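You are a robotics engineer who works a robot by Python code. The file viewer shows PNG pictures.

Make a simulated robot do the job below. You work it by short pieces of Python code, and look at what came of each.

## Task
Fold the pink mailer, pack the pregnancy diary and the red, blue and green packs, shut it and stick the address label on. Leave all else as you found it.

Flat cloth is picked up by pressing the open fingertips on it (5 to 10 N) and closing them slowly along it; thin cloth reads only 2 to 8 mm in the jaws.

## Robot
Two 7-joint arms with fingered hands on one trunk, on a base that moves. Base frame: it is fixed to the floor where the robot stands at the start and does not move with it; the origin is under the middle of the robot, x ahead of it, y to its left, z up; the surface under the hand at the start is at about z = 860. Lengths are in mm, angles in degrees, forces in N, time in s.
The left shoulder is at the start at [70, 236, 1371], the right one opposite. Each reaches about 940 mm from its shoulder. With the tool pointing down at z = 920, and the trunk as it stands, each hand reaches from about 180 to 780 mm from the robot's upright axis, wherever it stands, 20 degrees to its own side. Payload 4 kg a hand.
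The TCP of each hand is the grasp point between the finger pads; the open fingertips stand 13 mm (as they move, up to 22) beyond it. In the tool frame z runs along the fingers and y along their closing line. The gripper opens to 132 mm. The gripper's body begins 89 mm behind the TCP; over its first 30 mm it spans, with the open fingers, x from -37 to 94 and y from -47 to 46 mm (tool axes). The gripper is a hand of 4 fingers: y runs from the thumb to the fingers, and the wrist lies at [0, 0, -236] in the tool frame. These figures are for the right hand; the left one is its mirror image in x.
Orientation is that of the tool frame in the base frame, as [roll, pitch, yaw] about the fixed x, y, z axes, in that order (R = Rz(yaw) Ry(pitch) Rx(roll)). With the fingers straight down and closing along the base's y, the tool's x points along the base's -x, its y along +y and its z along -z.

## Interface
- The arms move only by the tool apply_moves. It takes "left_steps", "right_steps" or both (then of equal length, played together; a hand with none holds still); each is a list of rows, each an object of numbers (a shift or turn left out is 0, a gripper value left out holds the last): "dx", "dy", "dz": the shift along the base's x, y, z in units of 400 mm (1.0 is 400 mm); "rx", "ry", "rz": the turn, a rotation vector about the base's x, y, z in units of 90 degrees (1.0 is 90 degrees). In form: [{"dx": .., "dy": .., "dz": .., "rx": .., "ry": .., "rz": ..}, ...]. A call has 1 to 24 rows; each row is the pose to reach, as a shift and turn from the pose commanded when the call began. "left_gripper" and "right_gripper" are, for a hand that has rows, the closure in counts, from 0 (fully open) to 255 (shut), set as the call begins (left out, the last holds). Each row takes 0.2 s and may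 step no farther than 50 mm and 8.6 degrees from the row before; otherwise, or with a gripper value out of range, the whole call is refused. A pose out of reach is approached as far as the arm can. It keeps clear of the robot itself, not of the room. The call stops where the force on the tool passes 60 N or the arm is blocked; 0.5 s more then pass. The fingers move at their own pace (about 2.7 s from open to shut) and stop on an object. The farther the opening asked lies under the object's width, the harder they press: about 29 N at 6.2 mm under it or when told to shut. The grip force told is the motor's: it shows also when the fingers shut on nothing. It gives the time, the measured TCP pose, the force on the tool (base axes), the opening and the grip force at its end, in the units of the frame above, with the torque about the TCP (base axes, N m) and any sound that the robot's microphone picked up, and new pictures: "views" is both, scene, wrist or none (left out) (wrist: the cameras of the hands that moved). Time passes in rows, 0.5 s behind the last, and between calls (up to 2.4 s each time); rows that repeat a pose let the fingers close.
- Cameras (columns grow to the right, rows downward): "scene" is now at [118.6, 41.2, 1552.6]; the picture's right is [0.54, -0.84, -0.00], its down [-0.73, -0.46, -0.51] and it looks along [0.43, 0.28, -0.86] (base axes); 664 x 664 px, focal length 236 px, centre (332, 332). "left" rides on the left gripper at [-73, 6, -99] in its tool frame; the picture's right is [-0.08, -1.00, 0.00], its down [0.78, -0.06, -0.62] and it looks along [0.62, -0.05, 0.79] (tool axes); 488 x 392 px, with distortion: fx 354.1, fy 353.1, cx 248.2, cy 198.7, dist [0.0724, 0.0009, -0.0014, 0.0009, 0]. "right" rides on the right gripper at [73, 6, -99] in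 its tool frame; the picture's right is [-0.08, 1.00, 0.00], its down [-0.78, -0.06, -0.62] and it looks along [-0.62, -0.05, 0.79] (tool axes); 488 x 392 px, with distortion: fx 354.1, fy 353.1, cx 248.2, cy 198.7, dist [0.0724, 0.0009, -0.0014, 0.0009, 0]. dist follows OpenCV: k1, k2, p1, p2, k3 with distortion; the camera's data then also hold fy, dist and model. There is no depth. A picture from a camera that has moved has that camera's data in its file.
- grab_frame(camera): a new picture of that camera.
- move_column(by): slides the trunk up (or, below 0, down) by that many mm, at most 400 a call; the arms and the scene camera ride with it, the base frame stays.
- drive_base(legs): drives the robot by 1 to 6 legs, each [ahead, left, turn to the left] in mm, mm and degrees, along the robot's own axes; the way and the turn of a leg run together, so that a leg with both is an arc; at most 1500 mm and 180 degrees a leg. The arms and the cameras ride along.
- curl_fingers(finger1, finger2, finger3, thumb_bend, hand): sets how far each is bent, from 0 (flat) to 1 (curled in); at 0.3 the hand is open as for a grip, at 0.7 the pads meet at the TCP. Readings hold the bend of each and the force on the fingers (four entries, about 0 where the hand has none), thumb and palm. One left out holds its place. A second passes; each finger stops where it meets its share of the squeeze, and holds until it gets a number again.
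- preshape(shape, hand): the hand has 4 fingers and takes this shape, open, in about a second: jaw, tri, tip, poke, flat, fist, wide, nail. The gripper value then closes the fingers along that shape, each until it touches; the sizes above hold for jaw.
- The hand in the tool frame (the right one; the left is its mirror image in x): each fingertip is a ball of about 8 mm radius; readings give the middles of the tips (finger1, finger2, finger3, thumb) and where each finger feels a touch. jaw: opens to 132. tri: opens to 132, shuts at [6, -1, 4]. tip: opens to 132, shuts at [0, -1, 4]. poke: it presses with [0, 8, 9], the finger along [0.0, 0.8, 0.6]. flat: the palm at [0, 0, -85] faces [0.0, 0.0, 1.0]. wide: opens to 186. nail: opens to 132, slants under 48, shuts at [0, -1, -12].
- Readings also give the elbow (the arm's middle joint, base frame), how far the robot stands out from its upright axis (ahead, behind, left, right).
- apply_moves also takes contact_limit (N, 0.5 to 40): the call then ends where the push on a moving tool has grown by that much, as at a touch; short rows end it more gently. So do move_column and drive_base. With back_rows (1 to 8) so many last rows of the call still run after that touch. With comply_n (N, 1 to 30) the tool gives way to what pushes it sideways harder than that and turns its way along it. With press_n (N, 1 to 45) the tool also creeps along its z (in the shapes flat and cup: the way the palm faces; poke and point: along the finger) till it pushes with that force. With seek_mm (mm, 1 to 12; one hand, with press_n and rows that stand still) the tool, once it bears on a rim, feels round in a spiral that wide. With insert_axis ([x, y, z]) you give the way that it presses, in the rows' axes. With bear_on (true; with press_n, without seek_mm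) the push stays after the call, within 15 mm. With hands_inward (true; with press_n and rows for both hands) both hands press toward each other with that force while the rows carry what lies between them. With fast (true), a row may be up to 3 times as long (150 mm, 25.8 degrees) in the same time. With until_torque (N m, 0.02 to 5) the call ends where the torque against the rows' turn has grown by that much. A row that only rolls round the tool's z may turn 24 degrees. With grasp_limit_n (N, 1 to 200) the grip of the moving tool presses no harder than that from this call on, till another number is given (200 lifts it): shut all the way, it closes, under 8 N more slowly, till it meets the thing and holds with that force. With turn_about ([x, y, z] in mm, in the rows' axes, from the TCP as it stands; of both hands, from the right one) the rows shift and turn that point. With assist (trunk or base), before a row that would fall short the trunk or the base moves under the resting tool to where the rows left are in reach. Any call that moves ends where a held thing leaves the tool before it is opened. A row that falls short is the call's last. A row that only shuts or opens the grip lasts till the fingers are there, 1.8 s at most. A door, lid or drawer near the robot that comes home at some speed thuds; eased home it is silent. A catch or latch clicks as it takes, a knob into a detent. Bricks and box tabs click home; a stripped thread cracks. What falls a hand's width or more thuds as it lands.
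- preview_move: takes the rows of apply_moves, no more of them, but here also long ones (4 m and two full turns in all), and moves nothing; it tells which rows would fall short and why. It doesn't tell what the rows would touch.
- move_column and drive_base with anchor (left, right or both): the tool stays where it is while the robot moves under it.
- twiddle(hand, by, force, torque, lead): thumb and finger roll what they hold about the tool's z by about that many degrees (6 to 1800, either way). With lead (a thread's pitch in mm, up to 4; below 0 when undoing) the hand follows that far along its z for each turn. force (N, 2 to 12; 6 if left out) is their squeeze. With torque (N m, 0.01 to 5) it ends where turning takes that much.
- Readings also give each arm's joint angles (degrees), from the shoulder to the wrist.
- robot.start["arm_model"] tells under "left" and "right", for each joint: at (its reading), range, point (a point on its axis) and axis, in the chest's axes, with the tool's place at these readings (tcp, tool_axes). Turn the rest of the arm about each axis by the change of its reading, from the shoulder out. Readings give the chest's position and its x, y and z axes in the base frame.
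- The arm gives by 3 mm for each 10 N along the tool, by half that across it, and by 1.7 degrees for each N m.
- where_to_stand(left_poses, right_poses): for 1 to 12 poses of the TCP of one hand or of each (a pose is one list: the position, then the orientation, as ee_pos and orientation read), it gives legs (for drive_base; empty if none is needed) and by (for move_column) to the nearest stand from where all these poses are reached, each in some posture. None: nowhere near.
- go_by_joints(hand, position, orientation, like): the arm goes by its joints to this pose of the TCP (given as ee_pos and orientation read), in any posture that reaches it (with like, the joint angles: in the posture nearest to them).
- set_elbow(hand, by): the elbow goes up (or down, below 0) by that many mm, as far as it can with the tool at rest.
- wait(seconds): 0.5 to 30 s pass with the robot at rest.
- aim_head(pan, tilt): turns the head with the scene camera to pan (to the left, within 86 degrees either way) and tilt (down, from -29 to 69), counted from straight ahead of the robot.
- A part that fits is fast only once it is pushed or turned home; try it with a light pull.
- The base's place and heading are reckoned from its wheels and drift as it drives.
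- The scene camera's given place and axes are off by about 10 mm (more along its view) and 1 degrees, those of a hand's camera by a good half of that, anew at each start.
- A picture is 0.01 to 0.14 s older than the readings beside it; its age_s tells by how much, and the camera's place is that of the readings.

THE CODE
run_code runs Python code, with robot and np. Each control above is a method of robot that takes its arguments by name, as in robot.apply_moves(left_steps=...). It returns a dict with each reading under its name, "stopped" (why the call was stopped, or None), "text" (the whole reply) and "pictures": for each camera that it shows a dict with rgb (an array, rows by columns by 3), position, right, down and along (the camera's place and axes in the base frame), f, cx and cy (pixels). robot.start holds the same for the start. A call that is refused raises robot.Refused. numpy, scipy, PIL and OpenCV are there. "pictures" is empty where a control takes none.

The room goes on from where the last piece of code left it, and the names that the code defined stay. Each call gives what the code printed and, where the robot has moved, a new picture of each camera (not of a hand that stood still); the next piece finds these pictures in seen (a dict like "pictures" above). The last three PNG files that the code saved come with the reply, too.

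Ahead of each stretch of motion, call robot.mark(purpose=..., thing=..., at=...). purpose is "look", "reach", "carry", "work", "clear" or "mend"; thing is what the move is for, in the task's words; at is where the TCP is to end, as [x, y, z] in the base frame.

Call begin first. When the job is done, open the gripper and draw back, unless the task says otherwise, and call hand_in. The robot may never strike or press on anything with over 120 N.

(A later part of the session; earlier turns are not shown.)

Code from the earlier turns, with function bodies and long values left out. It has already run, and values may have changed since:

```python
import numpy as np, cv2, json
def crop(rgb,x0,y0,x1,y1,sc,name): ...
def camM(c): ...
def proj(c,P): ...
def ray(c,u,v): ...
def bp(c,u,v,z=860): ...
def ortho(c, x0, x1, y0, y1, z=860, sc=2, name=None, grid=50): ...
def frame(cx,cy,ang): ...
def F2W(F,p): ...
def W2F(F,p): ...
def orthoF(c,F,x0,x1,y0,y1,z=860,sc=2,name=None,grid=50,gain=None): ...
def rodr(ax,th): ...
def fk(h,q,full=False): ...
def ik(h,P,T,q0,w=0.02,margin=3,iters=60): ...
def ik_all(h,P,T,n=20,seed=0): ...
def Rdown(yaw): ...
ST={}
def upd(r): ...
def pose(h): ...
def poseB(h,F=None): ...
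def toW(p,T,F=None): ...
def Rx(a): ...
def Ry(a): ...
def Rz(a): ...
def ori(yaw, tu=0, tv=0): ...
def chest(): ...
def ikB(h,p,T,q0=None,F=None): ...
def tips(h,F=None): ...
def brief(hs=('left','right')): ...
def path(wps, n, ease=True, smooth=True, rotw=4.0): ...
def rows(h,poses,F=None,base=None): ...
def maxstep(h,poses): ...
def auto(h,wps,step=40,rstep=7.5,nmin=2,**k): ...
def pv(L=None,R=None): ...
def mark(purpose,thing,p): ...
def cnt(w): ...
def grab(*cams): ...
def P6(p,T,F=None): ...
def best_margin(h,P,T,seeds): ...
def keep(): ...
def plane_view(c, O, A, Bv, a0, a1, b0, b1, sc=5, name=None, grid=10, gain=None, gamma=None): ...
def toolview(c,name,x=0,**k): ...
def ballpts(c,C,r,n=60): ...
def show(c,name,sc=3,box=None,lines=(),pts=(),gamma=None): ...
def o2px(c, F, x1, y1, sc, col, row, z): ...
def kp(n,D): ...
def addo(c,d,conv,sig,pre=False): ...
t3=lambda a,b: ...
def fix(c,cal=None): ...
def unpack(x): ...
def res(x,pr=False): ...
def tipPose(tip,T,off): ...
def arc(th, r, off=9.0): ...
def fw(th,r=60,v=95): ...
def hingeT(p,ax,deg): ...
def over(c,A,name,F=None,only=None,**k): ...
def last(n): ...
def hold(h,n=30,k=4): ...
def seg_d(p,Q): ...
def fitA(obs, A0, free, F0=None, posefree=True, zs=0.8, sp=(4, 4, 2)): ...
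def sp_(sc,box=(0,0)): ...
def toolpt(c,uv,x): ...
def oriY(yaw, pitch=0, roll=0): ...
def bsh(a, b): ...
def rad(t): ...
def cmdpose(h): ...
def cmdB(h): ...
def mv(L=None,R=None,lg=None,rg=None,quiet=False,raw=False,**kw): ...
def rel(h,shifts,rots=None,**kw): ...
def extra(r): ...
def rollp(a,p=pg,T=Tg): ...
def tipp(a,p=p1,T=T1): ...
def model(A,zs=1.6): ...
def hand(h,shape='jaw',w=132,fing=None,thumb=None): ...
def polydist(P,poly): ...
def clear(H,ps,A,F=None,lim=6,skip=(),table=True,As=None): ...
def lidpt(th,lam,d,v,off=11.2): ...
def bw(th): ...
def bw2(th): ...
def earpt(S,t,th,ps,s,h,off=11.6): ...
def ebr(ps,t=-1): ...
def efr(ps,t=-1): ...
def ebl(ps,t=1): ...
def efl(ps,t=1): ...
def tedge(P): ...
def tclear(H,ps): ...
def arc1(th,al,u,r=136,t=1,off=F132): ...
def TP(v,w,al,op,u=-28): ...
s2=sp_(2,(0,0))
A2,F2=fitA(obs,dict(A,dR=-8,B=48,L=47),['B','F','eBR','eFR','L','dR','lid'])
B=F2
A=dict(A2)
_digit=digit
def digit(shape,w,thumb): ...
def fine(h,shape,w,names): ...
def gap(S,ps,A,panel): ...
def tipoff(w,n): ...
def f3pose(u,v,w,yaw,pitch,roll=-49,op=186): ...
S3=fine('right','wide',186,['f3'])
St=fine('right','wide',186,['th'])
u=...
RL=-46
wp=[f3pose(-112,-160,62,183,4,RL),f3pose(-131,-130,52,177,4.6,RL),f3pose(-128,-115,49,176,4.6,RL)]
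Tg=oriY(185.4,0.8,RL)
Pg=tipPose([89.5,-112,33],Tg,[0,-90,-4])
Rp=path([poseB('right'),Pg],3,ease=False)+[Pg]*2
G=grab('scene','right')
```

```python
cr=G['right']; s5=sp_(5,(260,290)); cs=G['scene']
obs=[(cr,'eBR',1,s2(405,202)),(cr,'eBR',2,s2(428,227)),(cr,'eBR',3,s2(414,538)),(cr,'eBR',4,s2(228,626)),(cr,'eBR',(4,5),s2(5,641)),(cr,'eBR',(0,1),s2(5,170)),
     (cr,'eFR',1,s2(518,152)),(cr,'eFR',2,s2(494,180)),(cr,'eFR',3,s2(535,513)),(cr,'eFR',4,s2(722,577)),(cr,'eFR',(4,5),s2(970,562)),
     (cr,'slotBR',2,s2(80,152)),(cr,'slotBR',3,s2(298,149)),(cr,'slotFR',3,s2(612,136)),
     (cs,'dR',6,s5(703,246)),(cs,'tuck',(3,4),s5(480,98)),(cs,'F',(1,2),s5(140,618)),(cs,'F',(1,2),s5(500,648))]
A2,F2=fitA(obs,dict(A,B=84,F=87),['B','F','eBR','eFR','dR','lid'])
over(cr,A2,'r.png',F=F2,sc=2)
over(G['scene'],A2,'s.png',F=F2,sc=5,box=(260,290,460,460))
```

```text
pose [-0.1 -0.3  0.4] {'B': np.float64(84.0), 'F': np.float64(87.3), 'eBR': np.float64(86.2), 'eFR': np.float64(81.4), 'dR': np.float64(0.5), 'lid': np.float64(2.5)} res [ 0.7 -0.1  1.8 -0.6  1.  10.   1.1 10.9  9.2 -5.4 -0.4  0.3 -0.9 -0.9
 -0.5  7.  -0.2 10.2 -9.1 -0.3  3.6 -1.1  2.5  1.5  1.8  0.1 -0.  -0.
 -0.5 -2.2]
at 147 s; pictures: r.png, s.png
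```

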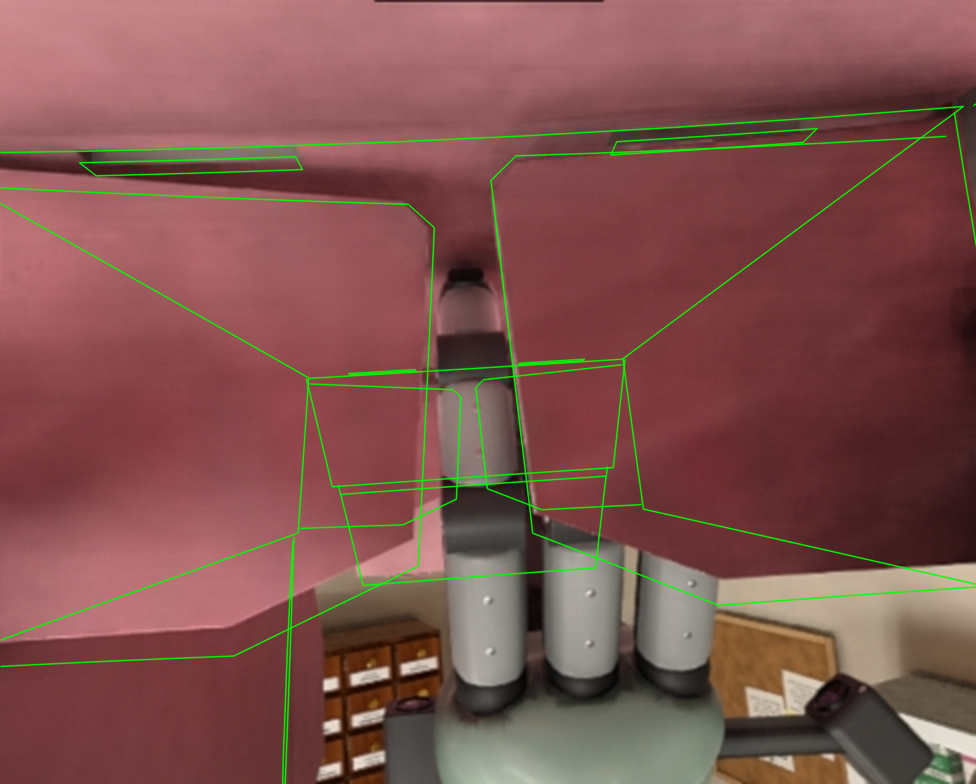

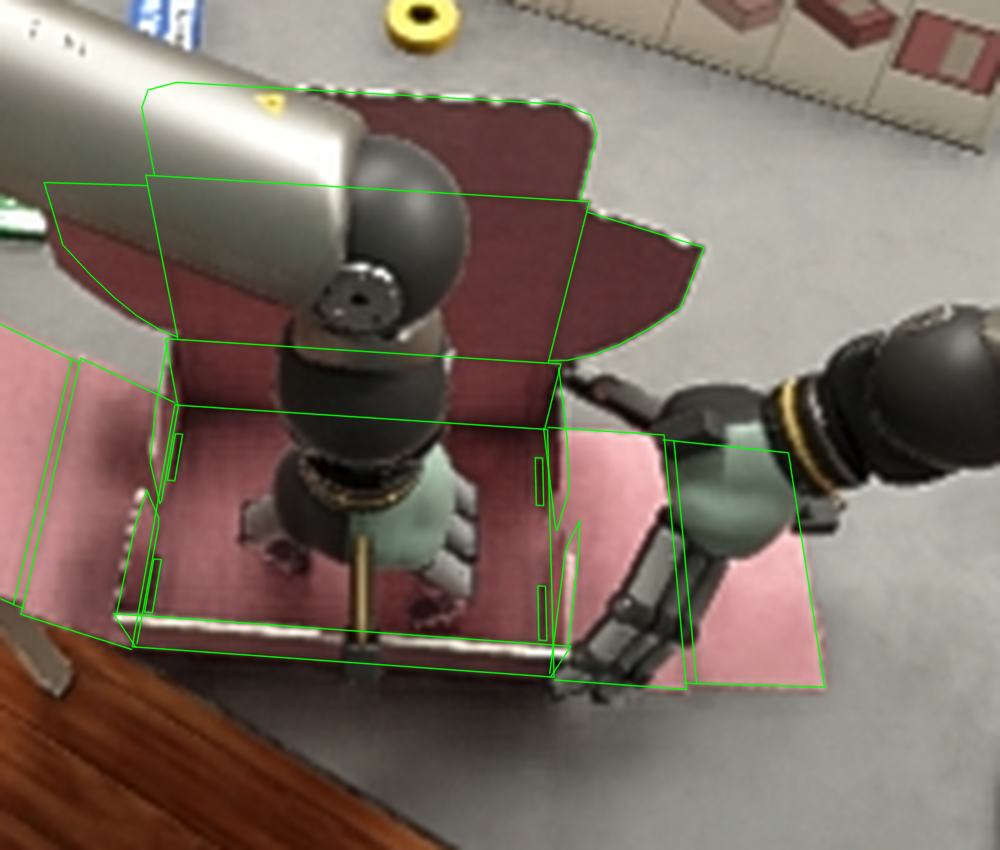

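```python
B=F2; A.update(B=88,F=89,eBR=86,eFR=82,lid=3,dR=0)
r=upd(robot.apply_moves(right_steps=[dict(dx=0.0)]*3,right_gripper=42,grasp_limit_n=20)); extra(r); brief()
G=grab('scene','right')
over(G['right'],A,'r.png',sc=2)
print(ST['right_fingertips'],ST['right_bend'])
```

```text
> left_mean force: [-0.14, -1.91, 32.42]
   > left_touch: [[-24.0, 37.0, 13.6], [-1.4, 39.6, 14.7], [23.1, 38.3, 15.0], [-1.3, -41.1, 13.0]]
   > right_mean force: [2.0, -3.96, 2.87]
   > right_touch: [-, [-2.4, 75.6, 4.5], [-25.4, 75.8, -13.8], [-1.0, -76.2, -12.3]]
t 148.2 stopped None
left p [-24.4  -8.6  15.9] z [ 0.002 -0.01  -1.   ] y [-0.014 -1.     0.01 ] F [-1.4 -1.5 31.8] M [-0.29 -0.03 -0.07] w 58.3 gf 1.1 jaw ff [5.7, 7.3, 7.1, 0.0, 12.5, 0.0]
    tips [[-47.6, -44.7, 10.9], [-25.1, -46.4, 11.6], [-2.3, -47.3, 11.4], [-24.4, 29.7, 12.3]] q [83.0, 5.8, -117.6, 103.7, -63.3, -13.4, 92.3]
right p [  -0.5 -118.4   33.1] z [-0.078  0.713 -0.697] y [-0.996 -0.092  0.017] F [-1.7 -5.1  2.8] M [0.06 0.03 0.16] w 154.9 gf 2.7 wide ff [0.1, 2.2, 2.0, 0.1, 2.0, 0.1]
    tips [[-76.6, -140.9, 16.4], [-78.9, -124.0, 32.8], [-85.3, -111.4, 52.4], [85.2, -112.9, 33.4]] q [68.5, 59.4, -112.4, 109.7, -24.3, 12.5, -49.7]
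[[23.7, 77.6, 1.5], [0.0, 78.6, 2.3], [-23.1, 84.1, -1.9], [0.4, -85.8, -3.0]] [0.27, 0.25, 0.21, 0.07]
at 148 s; pictures: scene, right, r.png
```

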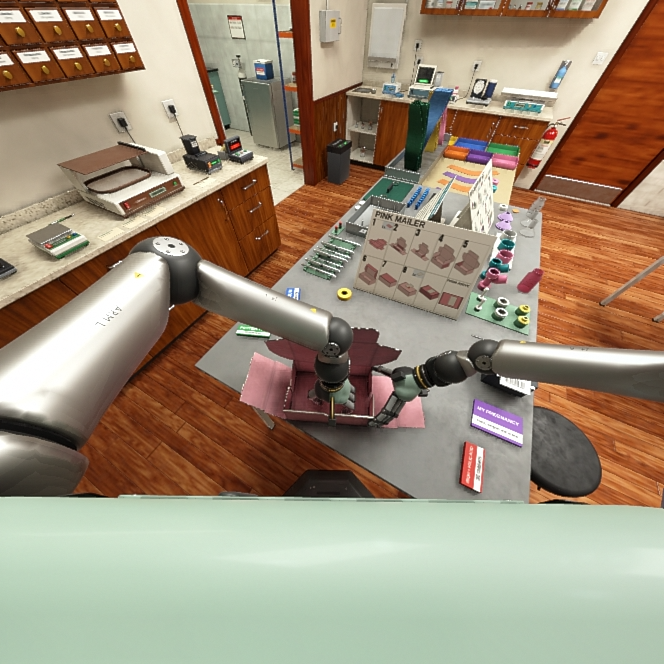

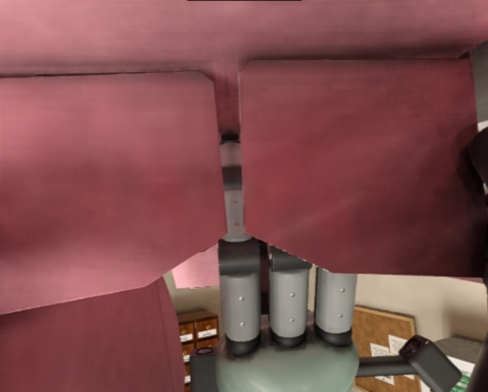

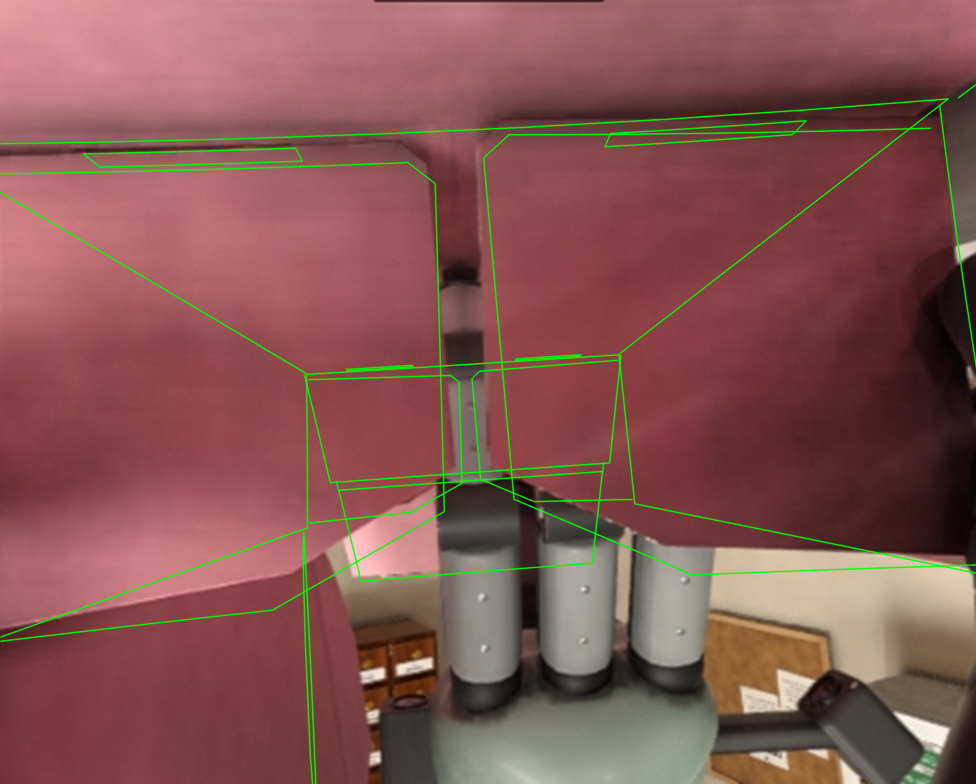

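```python
A.update(B=91,F=91,lid=3,L=46,sL=2,iL=2)
def foff(op): K=digit('jaw',op,False); return np.array([0,K[3,0],K[3,1]])
def toff(op): K=digit('jaw',op,True); return np.array([0,-K[3,0],K[3,1]])
def sideA(t,th,ph): 
    n='L' if t>0 else 'R'; return {n:th,'s'+n:ph/2,'i'+n:ph/2}
def roll(th,ph,rho,al,op,u=-22,t=1,gap_=9.3):
    a=np.radians(th); c2=np.array([120.5+73.5*np.cos(a),1.6+73.5*np.sin(a)]); b=a+np.radians(ph/2); c3=c2+7*np.array([np.cos(b),np.sin(b)])
    g=a+np.radians(ph); tip=c3+rho*np.array([np.cos(g),np.sin(g)])+gap_*np.array([np.sin(g),-np.cos(g)])
    return tipPose([u,t*tip[0],tip[1]],oriY(-90*t,al,0),foff(op))
H=hand('left','jaw',60)
pre=roll(46,4,52,42,60,gap_=24)
wp=[cmdB('left'),(np.array([-24,-4,62.]),oriY(-90,0,0)),(np.array([-24,45,122.]),oriY(-90,4,0)),(np.array([-24,150,150.]),oriY(-90,16,0)),(np.array([-23,250,132.]),oriY(-90,30,0)),(pre[0]+[0,17,24],oriY(-90,39,0)),pre]
L0=path(wp,16,ease=True); print(maxstep('left',L0))
clear(H,L0,A,lim=10)
st=[(50,4,50,42,16),(60,5,48,39,12),(72,6,48,34,10),(84,7,49,30,9.3),(90,16,50,28,9.3),(90,32,50,28,9.3),(90,48,50,28,9.3),(90,63,50,29,9.3),(90,77,50,29,9.3),(90,88,50,30,9.3),(90,94,50,30,9.3)]
L1=[roll(a,b,c,d,60,gap_=e) for a,b,c,d,e in st]
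clear(H,L1,A,As=[dict(A,**sideA(1,s[0],s[1])) for s in st],lim=8)
print([(p+T@toff(60)).round().tolist() for p,T in L1[-4:]])
pv(L=L0[1::2]+L1)
```

```text
(np.float64(37.35025956638861), np.float64(5.6123658395797555))
0 [-24.0, -8.0, 9.0] ['base:thtip -7', 'table:thtip -5']
1 [-24.0, -8.0, 25.0] ['base:thtip 9']
2 [-24.0, -6.0, 49.0] []
3 [-24.0, 2.0, 79.0] []
4 [-24.0, 25.0, 108.0] []
5 [-24.0, 53.0, 126.0] []
6 [-24.0, 84.0, 138.0] []
7 [-24.0, 119.0, 147.0] []
8 [-24.0, 154.0, 150.0] []
9 [-24.0, 191.0, 147.0] ['iL:thtip 4']
10 [-23.0, 227.0, 140.0] []
11 [-23.0, 254.0, 130.0] []
12 [-22.0, 273.0, 100.0] ['iL:f1tip 9']
13 [-22.0, 274.0, 78.0] []
14 [-22.0, 264.0, 66.0] ['iL:f1m 4']
15 [-22.0, 259.0, 62.0] ['iL:f1m 2']
0 [-22.0, 246.0, 73.0] ['iL:f1m -4']
1 [-22.0, 224.0, 90.0] ['iL:f1m -5']
2 [-22.0, 199.0, 106.0] ['iL:f1m -4']
3 [-22.0, 172.0, 116.0] ['iL:f1m -1']
4 [-22.0, 150.0, 119.0] ['iL:f1tip -0']
5 [-22.0, 136.0, 115.0] ['iL:f1tip -0']
6 [-22.0, 122.0, 108.0] ['iL:f1tip -0']
7 [-22.0, 112.0, 98.0] ['iL:f1tip -0']
8 [-22.0, 105.0, 87.0] ['L:thtip 4', 'iL:f1tip -0']
9 [-22.0, 101.0, 76.0] ['eFL:thtip 4', 'L:thtip 0', 'iL:f1tip -0']
10 [-22.0, 100.0, 71.0] ['eFL:thtip 3', 'L:thtip -1', 'iL:f3tip -0']
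[[-22.0, 144.0, 76.0], [-22.0, 137.0, 65.0], [-22.0, 132.0, 54.0], [-22.0, 131.0, 48.0]]
every row is in reach
left fingertips at the last pose, as now bent (base frame): [[180.0, 348.0, 931.0], [200.0, 361.0, 932.0], [218.0, 375.0, 932.0], [158.0, 414.0, 897.0]]
at 148 s; pictures: scene
```

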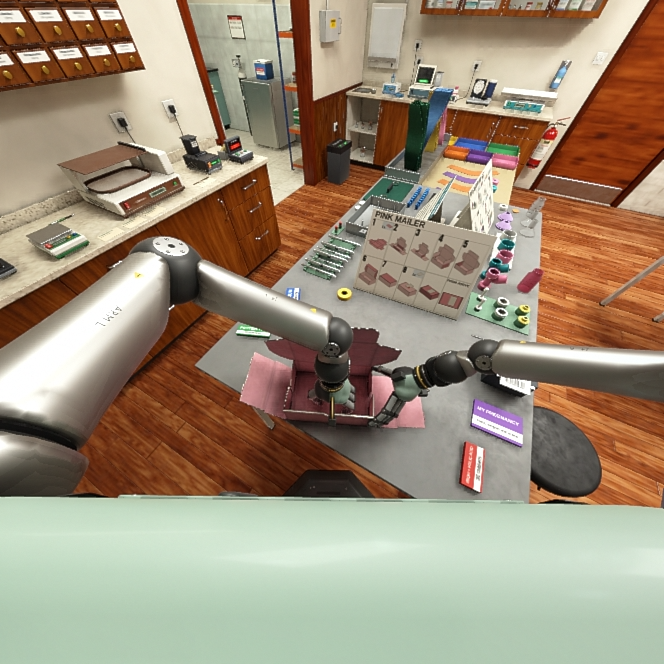

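```python
pre=roll(46,4,56,42,60,gap_=27)
wp=[cmdB('left'),(np.array([-24,-4,62.]),oriY(-90,0,0)),(np.array([-24,45,124.]),oriY(-90,3,0)),(np.array([-24,160,158.]),oriY(-90,13,0)),(np.array([-23,256,136.]),oriY(-90,29,0)),(pre[0]+[0,14,26],oriY(-90,39,0)),pre]
L0=path(wp,15,ease=True); print(maxstep('left',L0))
clear(H,L0[2:],A,lim=12)
mark('reach','left side wall of mailer',pre[0])
r=mv(L=L0); brief(['right'])
G=grab('scene','left','right')
over(G['scene'],A,'s.png',sc=5,box=(220,290,420,460))
over(G['left'],A,'l.png',sc=2)
over(G['right'],A,'r.png',sc=2)
```

```text
(np.float64(41.385484783990236), np.float64(6.917679777590862))
0 [-24.0, -5.0, 55.0] []
1 [-24.0, 8.0, 89.0] []
2 [-24.0, 36.0, 118.0] []
3 [-24.0, 66.0, 135.0] []
4 [-24.0, 102.0, 148.0] []
5 [-24.0, 140.0, 157.0] []
6 [-24.0, 178.0, 157.0] []
7 [-24.0, 219.0, 150.0] []
8 [-23.0, 252.0, 138.0] []
9 [-22.0, 273.0, 111.0] []
10 [-22.0, 277.0, 83.0] []
11 [-22.0, 269.0, 68.0] ['iL:f1m 8']
12 [-22.0, 264.0, 63.0] ['iL:f1m 6']
   > right_touch: [-, -, [-24.5, 75.9, -9.1], [-1.9, -75.7, -11.4]]
t 151.7 stopped None
left p [-24.1 268.3  61.3] z [-0.002 -0.656 -0.755] y [ 0.006 -0.755  0.656] F [ 0.4 -1.3  0.3] M [ 0.   -0.01 -0.01] w 59.3 gf 0.0 jaw ff [0.1, 0.0, 0.0, 0.1, 0.0, 0.1]
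    tips [[-47.5, 236.3, 83.4], [-24.0, 236.7, 82.6], [-2.0, 235.7, 81.7], [-24.7, 294.4, 32.6]] q [78.6, 74.5, -116.7, 106.9, -36.2, 23.8, 27.6]
t 151.7 stopped None
right p [   0.4 -115.6   32. ] z [-0.073  0.711 -0.699] y [-0.996 -0.085  0.018] F [ 0.6 -0.2  0.9] M [ 0.01 -0.06 -0.05] w 149.9 gf 0.6 wide ff [0.0, 0.0, 1.0, 0.0, 1.5, 0.0]
    tips [[-78.3, -137.2, 16.1], [-78.1, -120.6, 31.8], [-84.9, -107.9, 51.3], [87.6, -110.5, 32.5]] q [67.8, 59.1, -112.6, 109.2, -23.5, 12.1, -49.9]
at 152 s; pictures: scene, right, left, s.png, l.png, r.png
```

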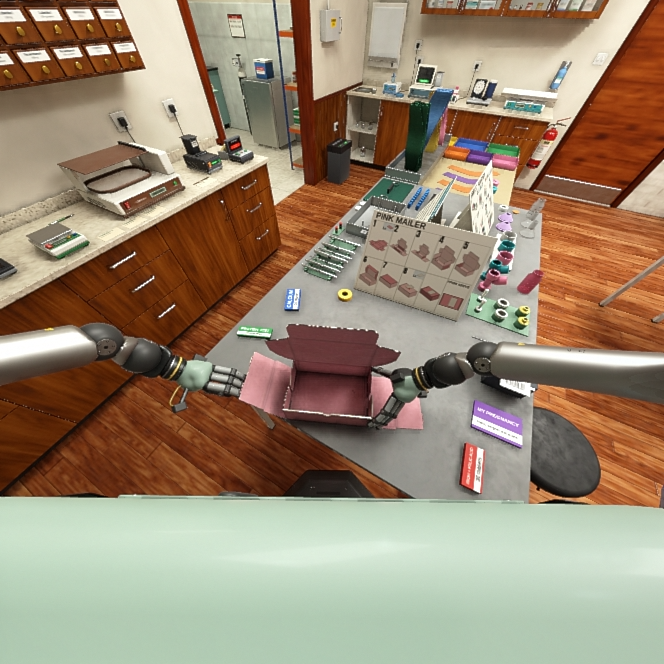

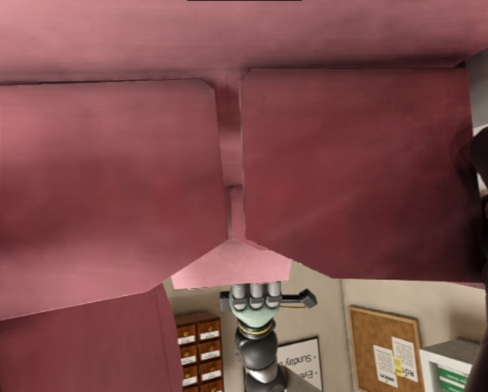

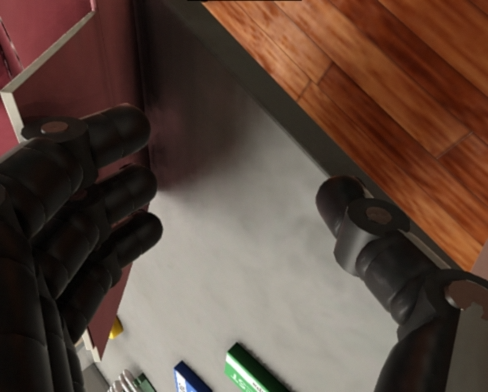

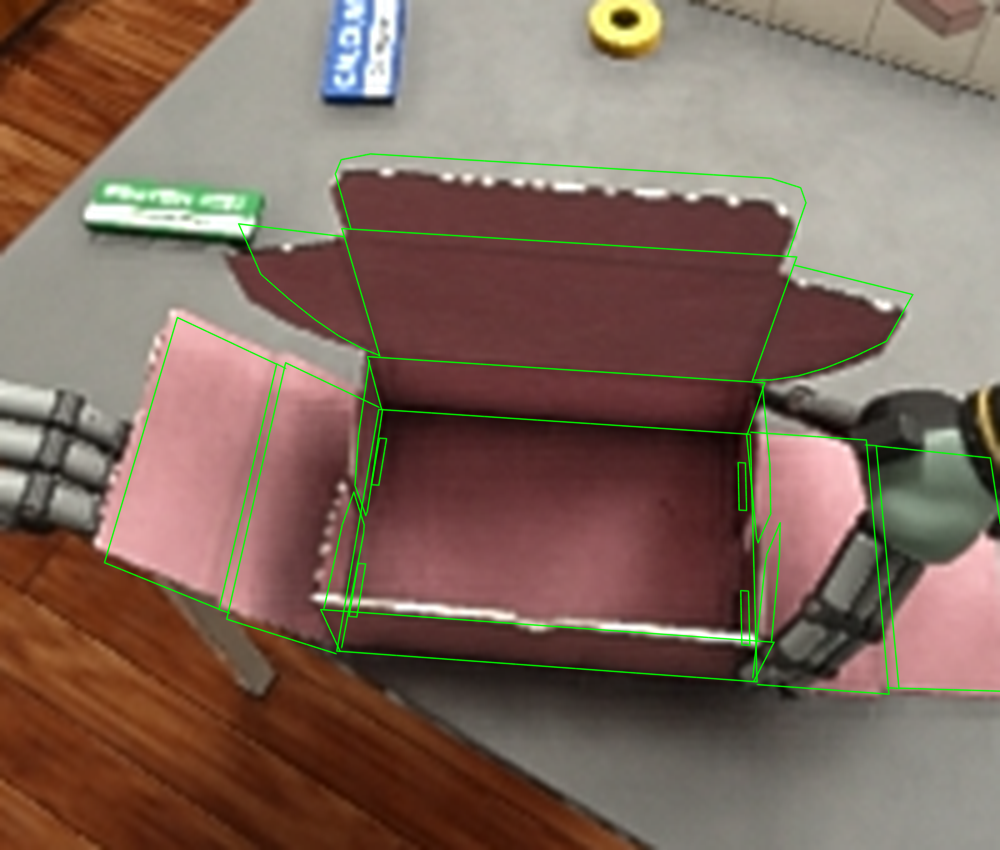

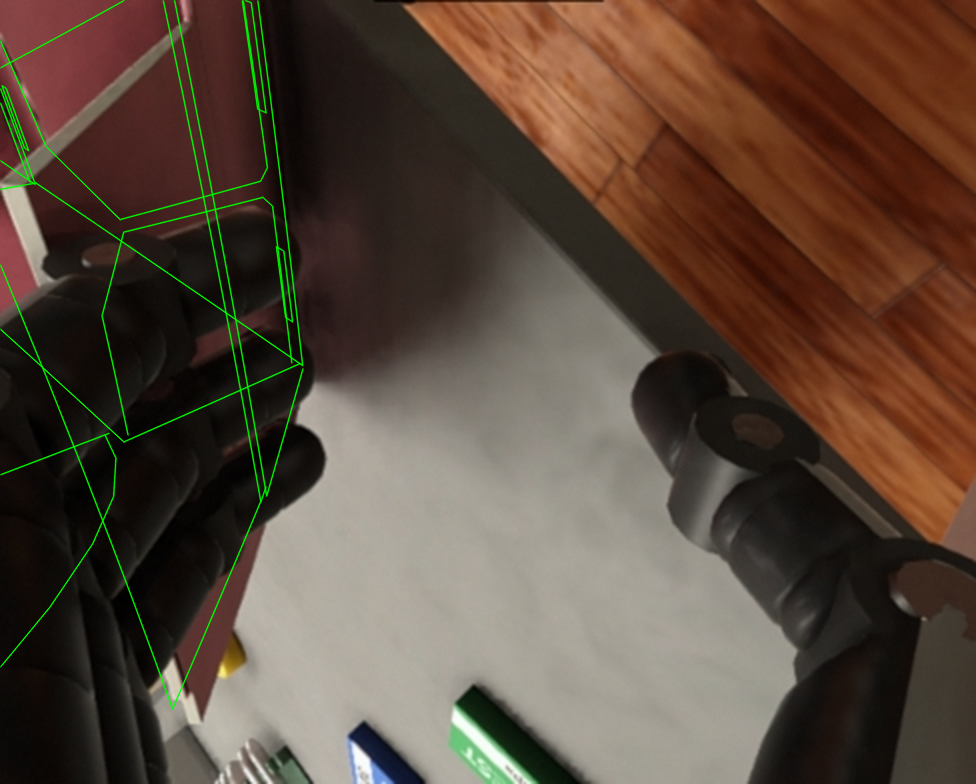

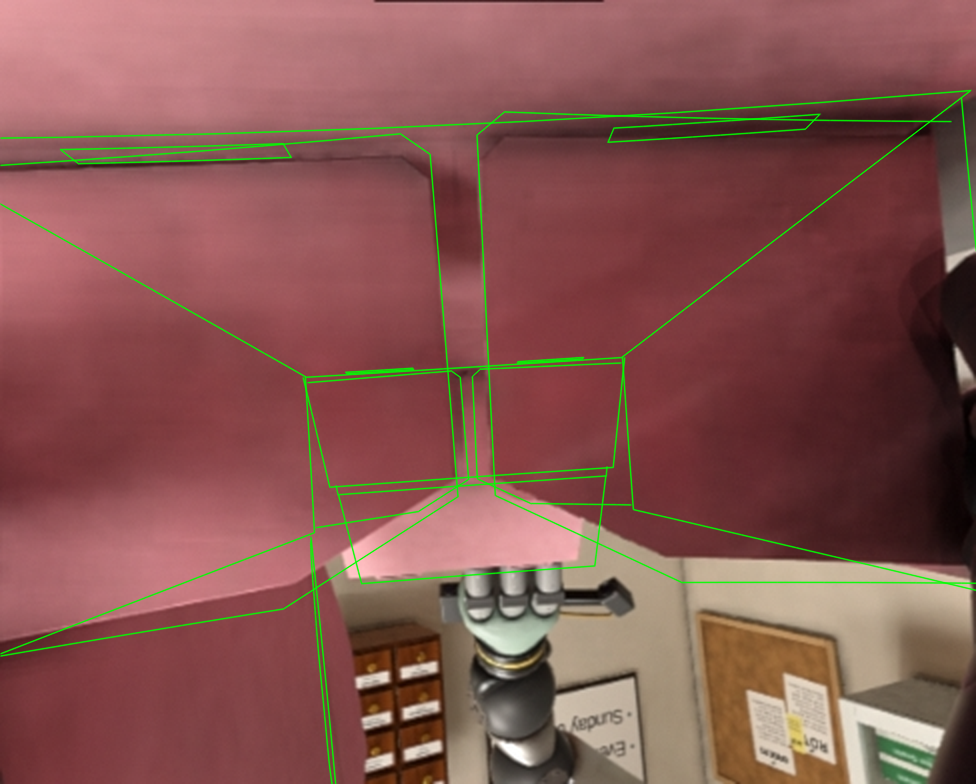

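```python
cs,cl,cr=G['scene'],G['left'],G['right']; s5=sp_(5,(220,290))
obs=[(cs,'F',2,s5(314,597)),(cs,'F',1,s5(756,640)),(cs,'iL',1,s5(97,545)),(cs,'iL',2,s5(172,311)),(cs,'tuck',(3,4),s5(560,187)),(cs,'dR',6,s5(905,308)),(cs,'dL',6,s5(226,257)),
     (cs,'R',(0,1),s5(850,688)),(cs,'R',(2,3),s5(820,437)),(cs,'L',(0,1),s5(280,628)),
     (cl,'iL',(0,1),s2(100,98)),(cl,'iL',(2,3),s2(235,610)),(cl,'iL',(1,2),s2(30,235)),(cl,'iL',(1,2),s2(185,680)),(cl,'L',(0,3),s2(283,50),0.0),(cl,'L',(0,3),s2(295,190),0.0),
     (cr,'eBR',1,s2(402,156)),(cr,'eBR',2,s2(428,178)),(cr,'eFR',1,s2(502,137)),(cr,'eFR',2,s2(481,158)),(cr,'iL',2,s2(345,578)),(cr,'iL',1,s2(578,560)),(cr,'eFR',(0,5),s2(940,200),0.0)]
A2,F2=fitA(obs,dict(A,tx=0,ty=0,tz=0),['B','F','eBR','eFR','L','lid','dL','tx','ty','tz'])
over(cl,A2,'l.png',F=F2,sc=2)
over(cr,A2,'r.png',F=F2,sc=2)
over(cs,A2,'s.png',F=F2,sc=5,box=(220,290,420,460))
```

```text
pose [ 2.3  3.4 -1.2] {'B': np.float64(89.3), 'F': np.float64(91.9), 'eBR': np.float64(83.6), 'eFR': np.float64(84.9), 'L': np.float64(46.1), 'lid': np.float64(9.2), 'dL': np.float64(1.5), 'tx': np.float64(-0.7), 'ty': np.float64(0.1), 'tz': np.float64(0.0)} res [-1.   0.7  2.6 -0.2  0.1  1.6  1.4 -1.  -0.4  0.1 -1.2 -2.7 -0.2 -2.
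  0.2  0.2  1.  -1.6 -0.3 -0.5 -0.6  0.2 -0.4  0.1  0.7 -0.1  0.1 -0.2
 -1.7  0.1  1.7 -0.   0.9  0.1  0.6]
at 152 s; pictures: l.png, r.png, s.png
```

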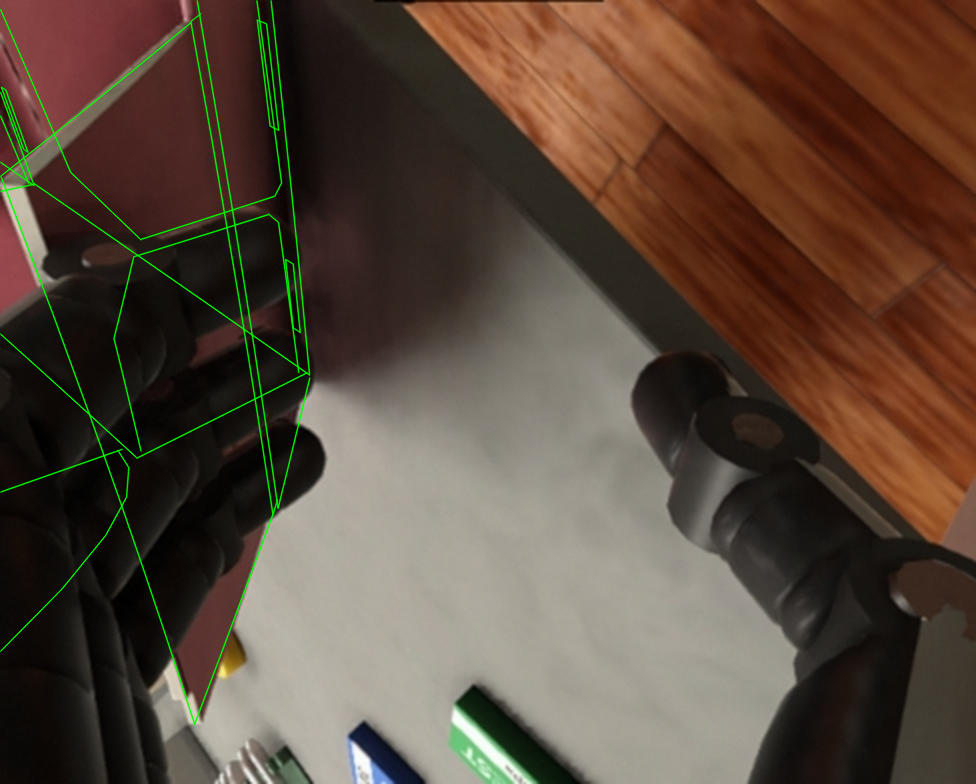

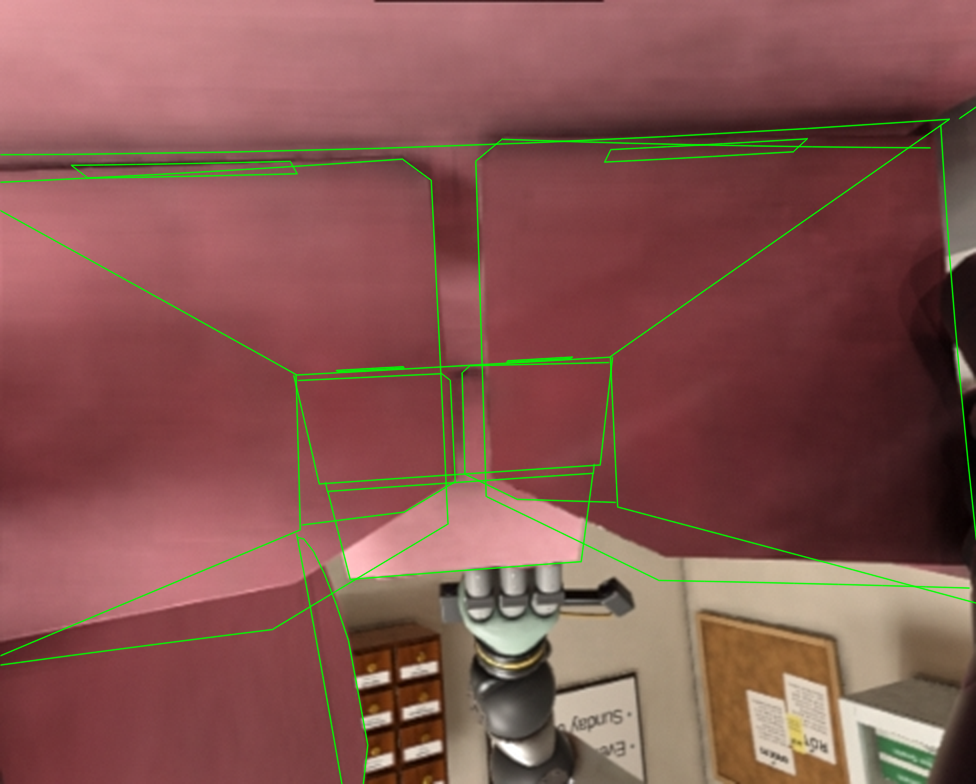

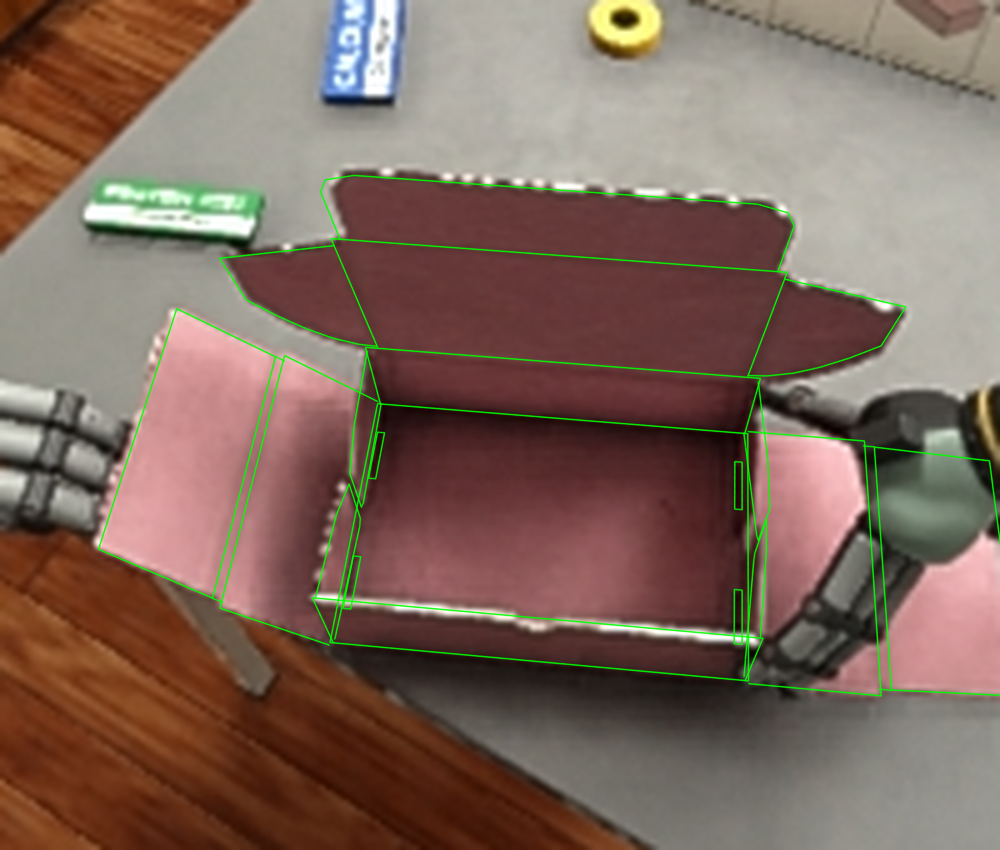

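```python
B=F2; A={k:v for k,v in A2.items() if k not in('tx','ty','tz')}
st=[(50,4,50,42,17),(58,5,48,40,13)]
L1=[roll(a,b,c,d,60,gap_=e) for a,b,c,d,e in st]
L1=[((poseB('left')[0]+L1[0][0])/2,L1[0][1])]+L1
mark('work','roll left side wall of mailer over the ears',[-22,118,30])
r=mv(L=L1,R=[cmdB('right')]*3,rg=33)
G=grab('scene','left','right')
A.update(L=62,B=85,F=89,lid=7)
over(G['scene'],A,'s.png',sc=5,box=(220,290,420,460))
over(G['left'],A,'l.png',sc=2)
over(G['right'],A,'r.png',sc=2)
```

```text
> right_touch: [-, -, [-25.1, 82.2, -12.6], [-4.0, -83.6, -16.0]]
t 153.6 stopped None
left p [-21.4 224.8  86. ] z [-0.001 -0.645 -0.764] y [ 0.001 -0.764  0.645] F [0.8 0.  0.4] M [-0.02 -0.01  0.02] w 59.3 gf 0.0 jaw ff [0.1, 0.1, 0.1, 0.1, 0.0, 0.1]
    tips [[-45.0, 192.6, 107.5], [-21.5, 192.9, 106.8], [0.5, 191.9, 106.0], [-21.8, 251.3, 57.7]] q [84.6, 71.9, -118.5, 112.3, -37.3, 20.3, 33.7]
right p [   0.7 -119.5   31.6] z [-0.09   0.71  -0.698] y [-0.994 -0.107  0.02 ] F [-0.3 -1.   0. ] M [ 0.02 -0.05  0.  ] w 163.2 gf 0.1 wide ff [0.0, 0.1, 1.1, 0.0, 0.9, 0.0]
    tips [[-82.1, -145.3, 17.1], [-83.8, -130.4, 34.4], [-90.6, -118.3, 54.7], [96.0, -116.5, 36.3]] q [68.0, 59.3, -112.5, 109.4, -23.8, 12.3, -49.8]
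at 154 s; pictures: scene, right, left, s.png, l.png, r.png
```

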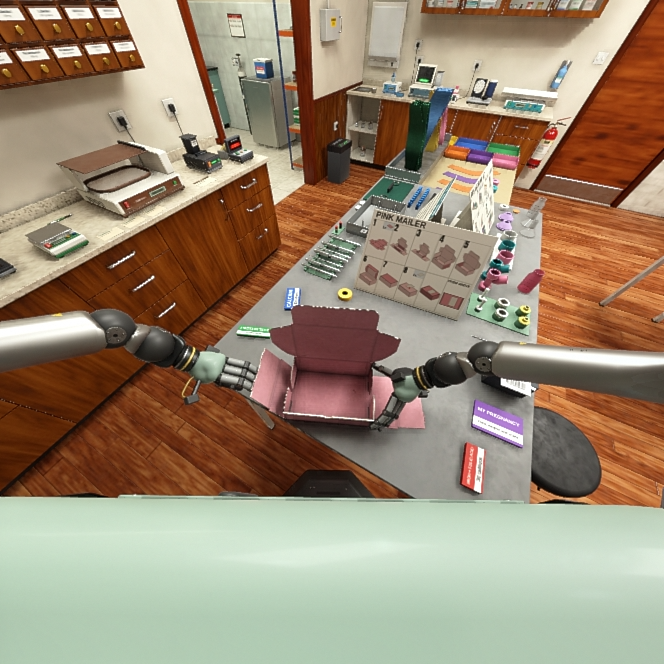

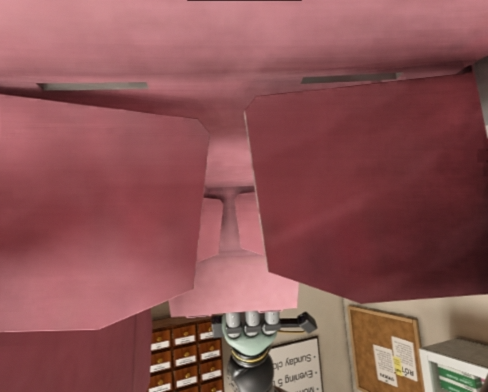

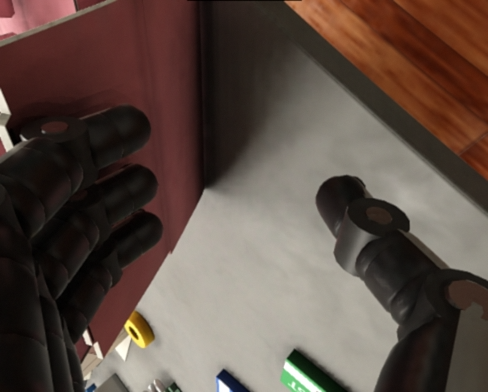

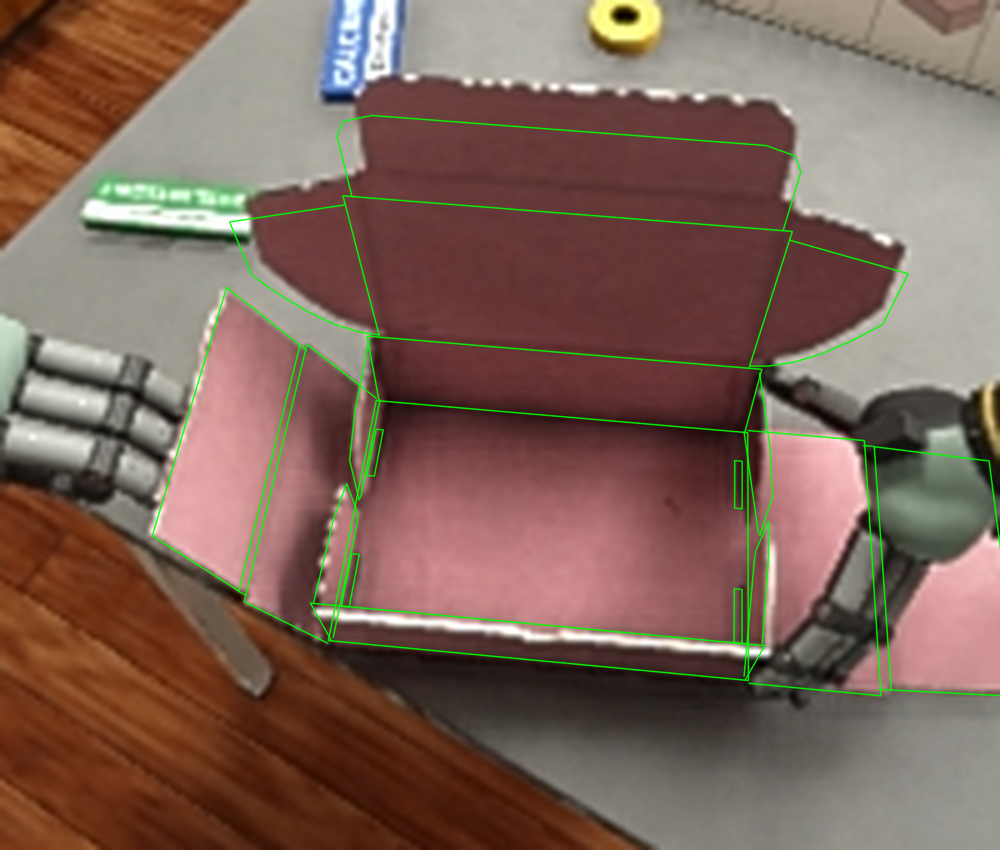

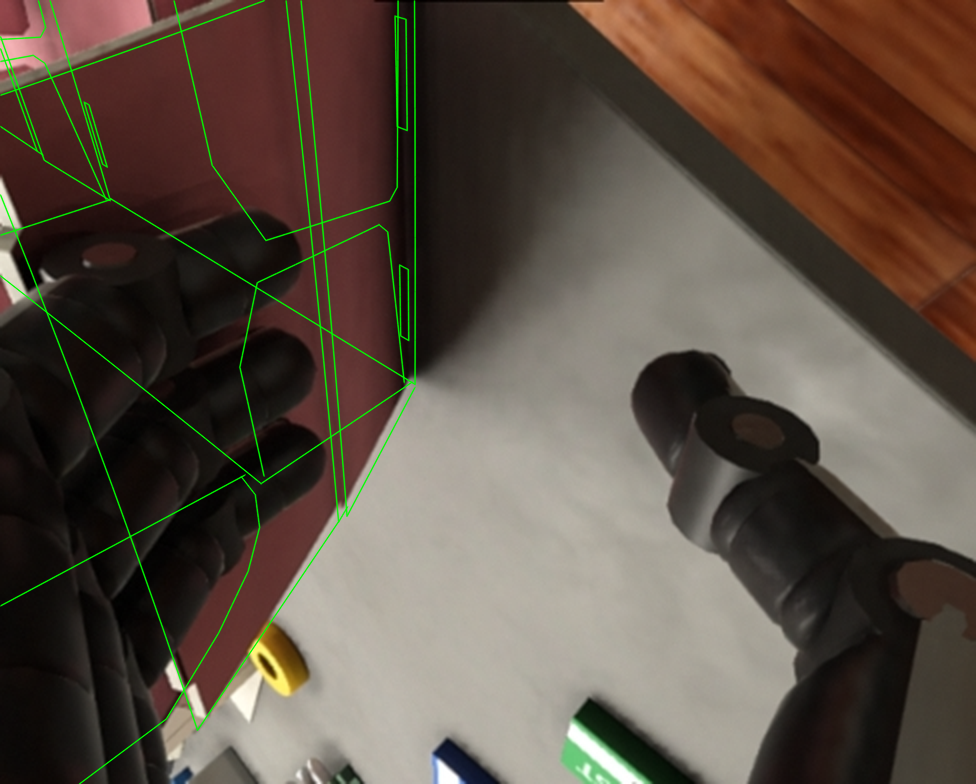

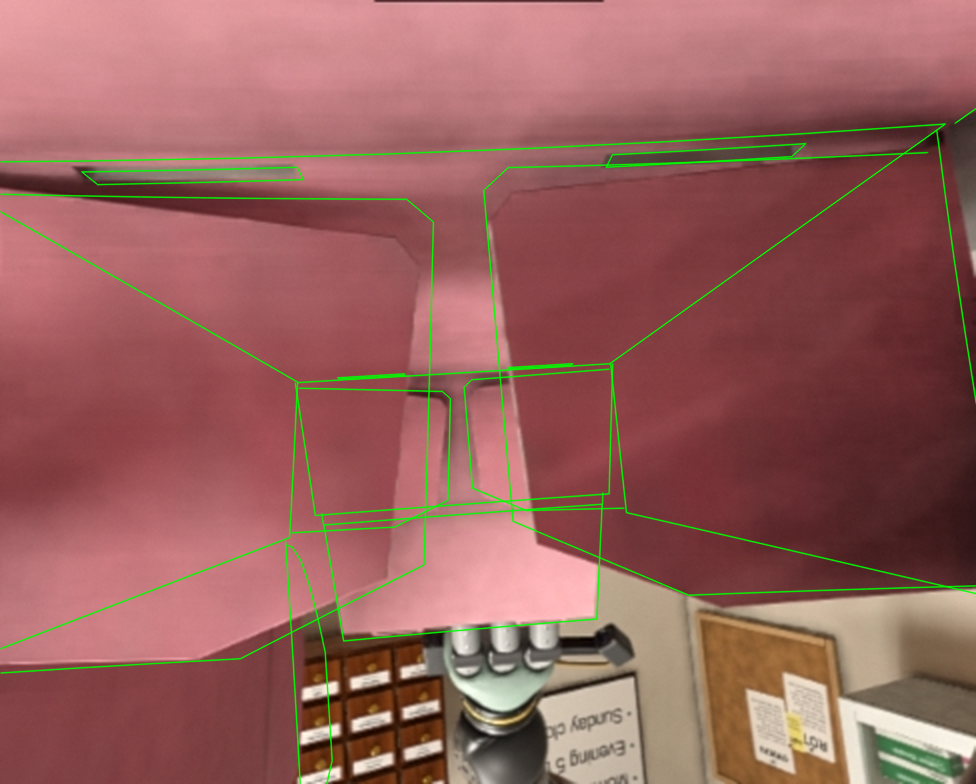

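```python
st=[(70,6,48,35,10),(82,7,49,31,9.3),(90,12,50,28,9.3),(91,26,50,28,9.3),(91,42,50,28,9.3),(91,58,50,29,9.3),(91,73,50,29,9.3),(91,85,50,30,9.3),(91,91,50,30,9.3)]
L1=[roll(a,b,c,d,60,gap_=e) for a,b,c,d,e in st]
r=mv(L=L1); brief(['right'])
G=grab('scene','left','right')
A.update(B=81,F=86,lid=6,**sideA(1,91,91))
over(G['scene'],A,'s.png',sc=5,box=(220,290,420,460))
over(G['left'],A,'l.png',sc=2)
over(G['right'],A,'r.png',sc=2)
```

```text
> left_touch: [-, [0.5, 39.2, 14.0], -, -]
   > right_touch: [-, -, [-25.0, 83.5, -13.0], [-3.8, -82.8, -13.4]]
t 156.0 stopped None
left p [-20.4 103.3  74.8] z [-0.002 -0.498 -0.867] y [ 0.001 -0.867  0.498] F [0.7 0.9 2.2] M [-0.09  0.02  0.02] w 59.6 gf 0.0 jaw ff [0.3, 1.8, 0.1, 0.0, 0.0, 0.0]
    tips [[-44.0, 67.7, 90.2], [-20.5, 68.2, 89.6], [3.7, 67.0, 89.3], [-20.8, 134.4, 51.7]] q [82.6, 53.1, -115.1, 120.9, -39.1, -2.9, 54.9]
t 156.0 stopped None
right p [   0.7 -120.8   32. ] z [-0.087  0.711 -0.698] y [-0.994 -0.107  0.015] F [-0.9 -1.2 -0.3] M [ 0.03 -0.16  0.07] w 160.3 gf 0.1 wide ff [0.0, 0.0, 2.3, 0.0, 1.3, 0.0]
    tips [[-81.9, -146.6, 17.1], [-83.8, -131.7, 34.4], [-90.6, -119.6, 54.6], [94.5, -117.0, 35.2]] q [68.1, 59.6, -112.5, 109.8, -23.8, 12.1, -50.0]
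at 156 s; pictures: scene, left, s.png, l.png, r.png
```

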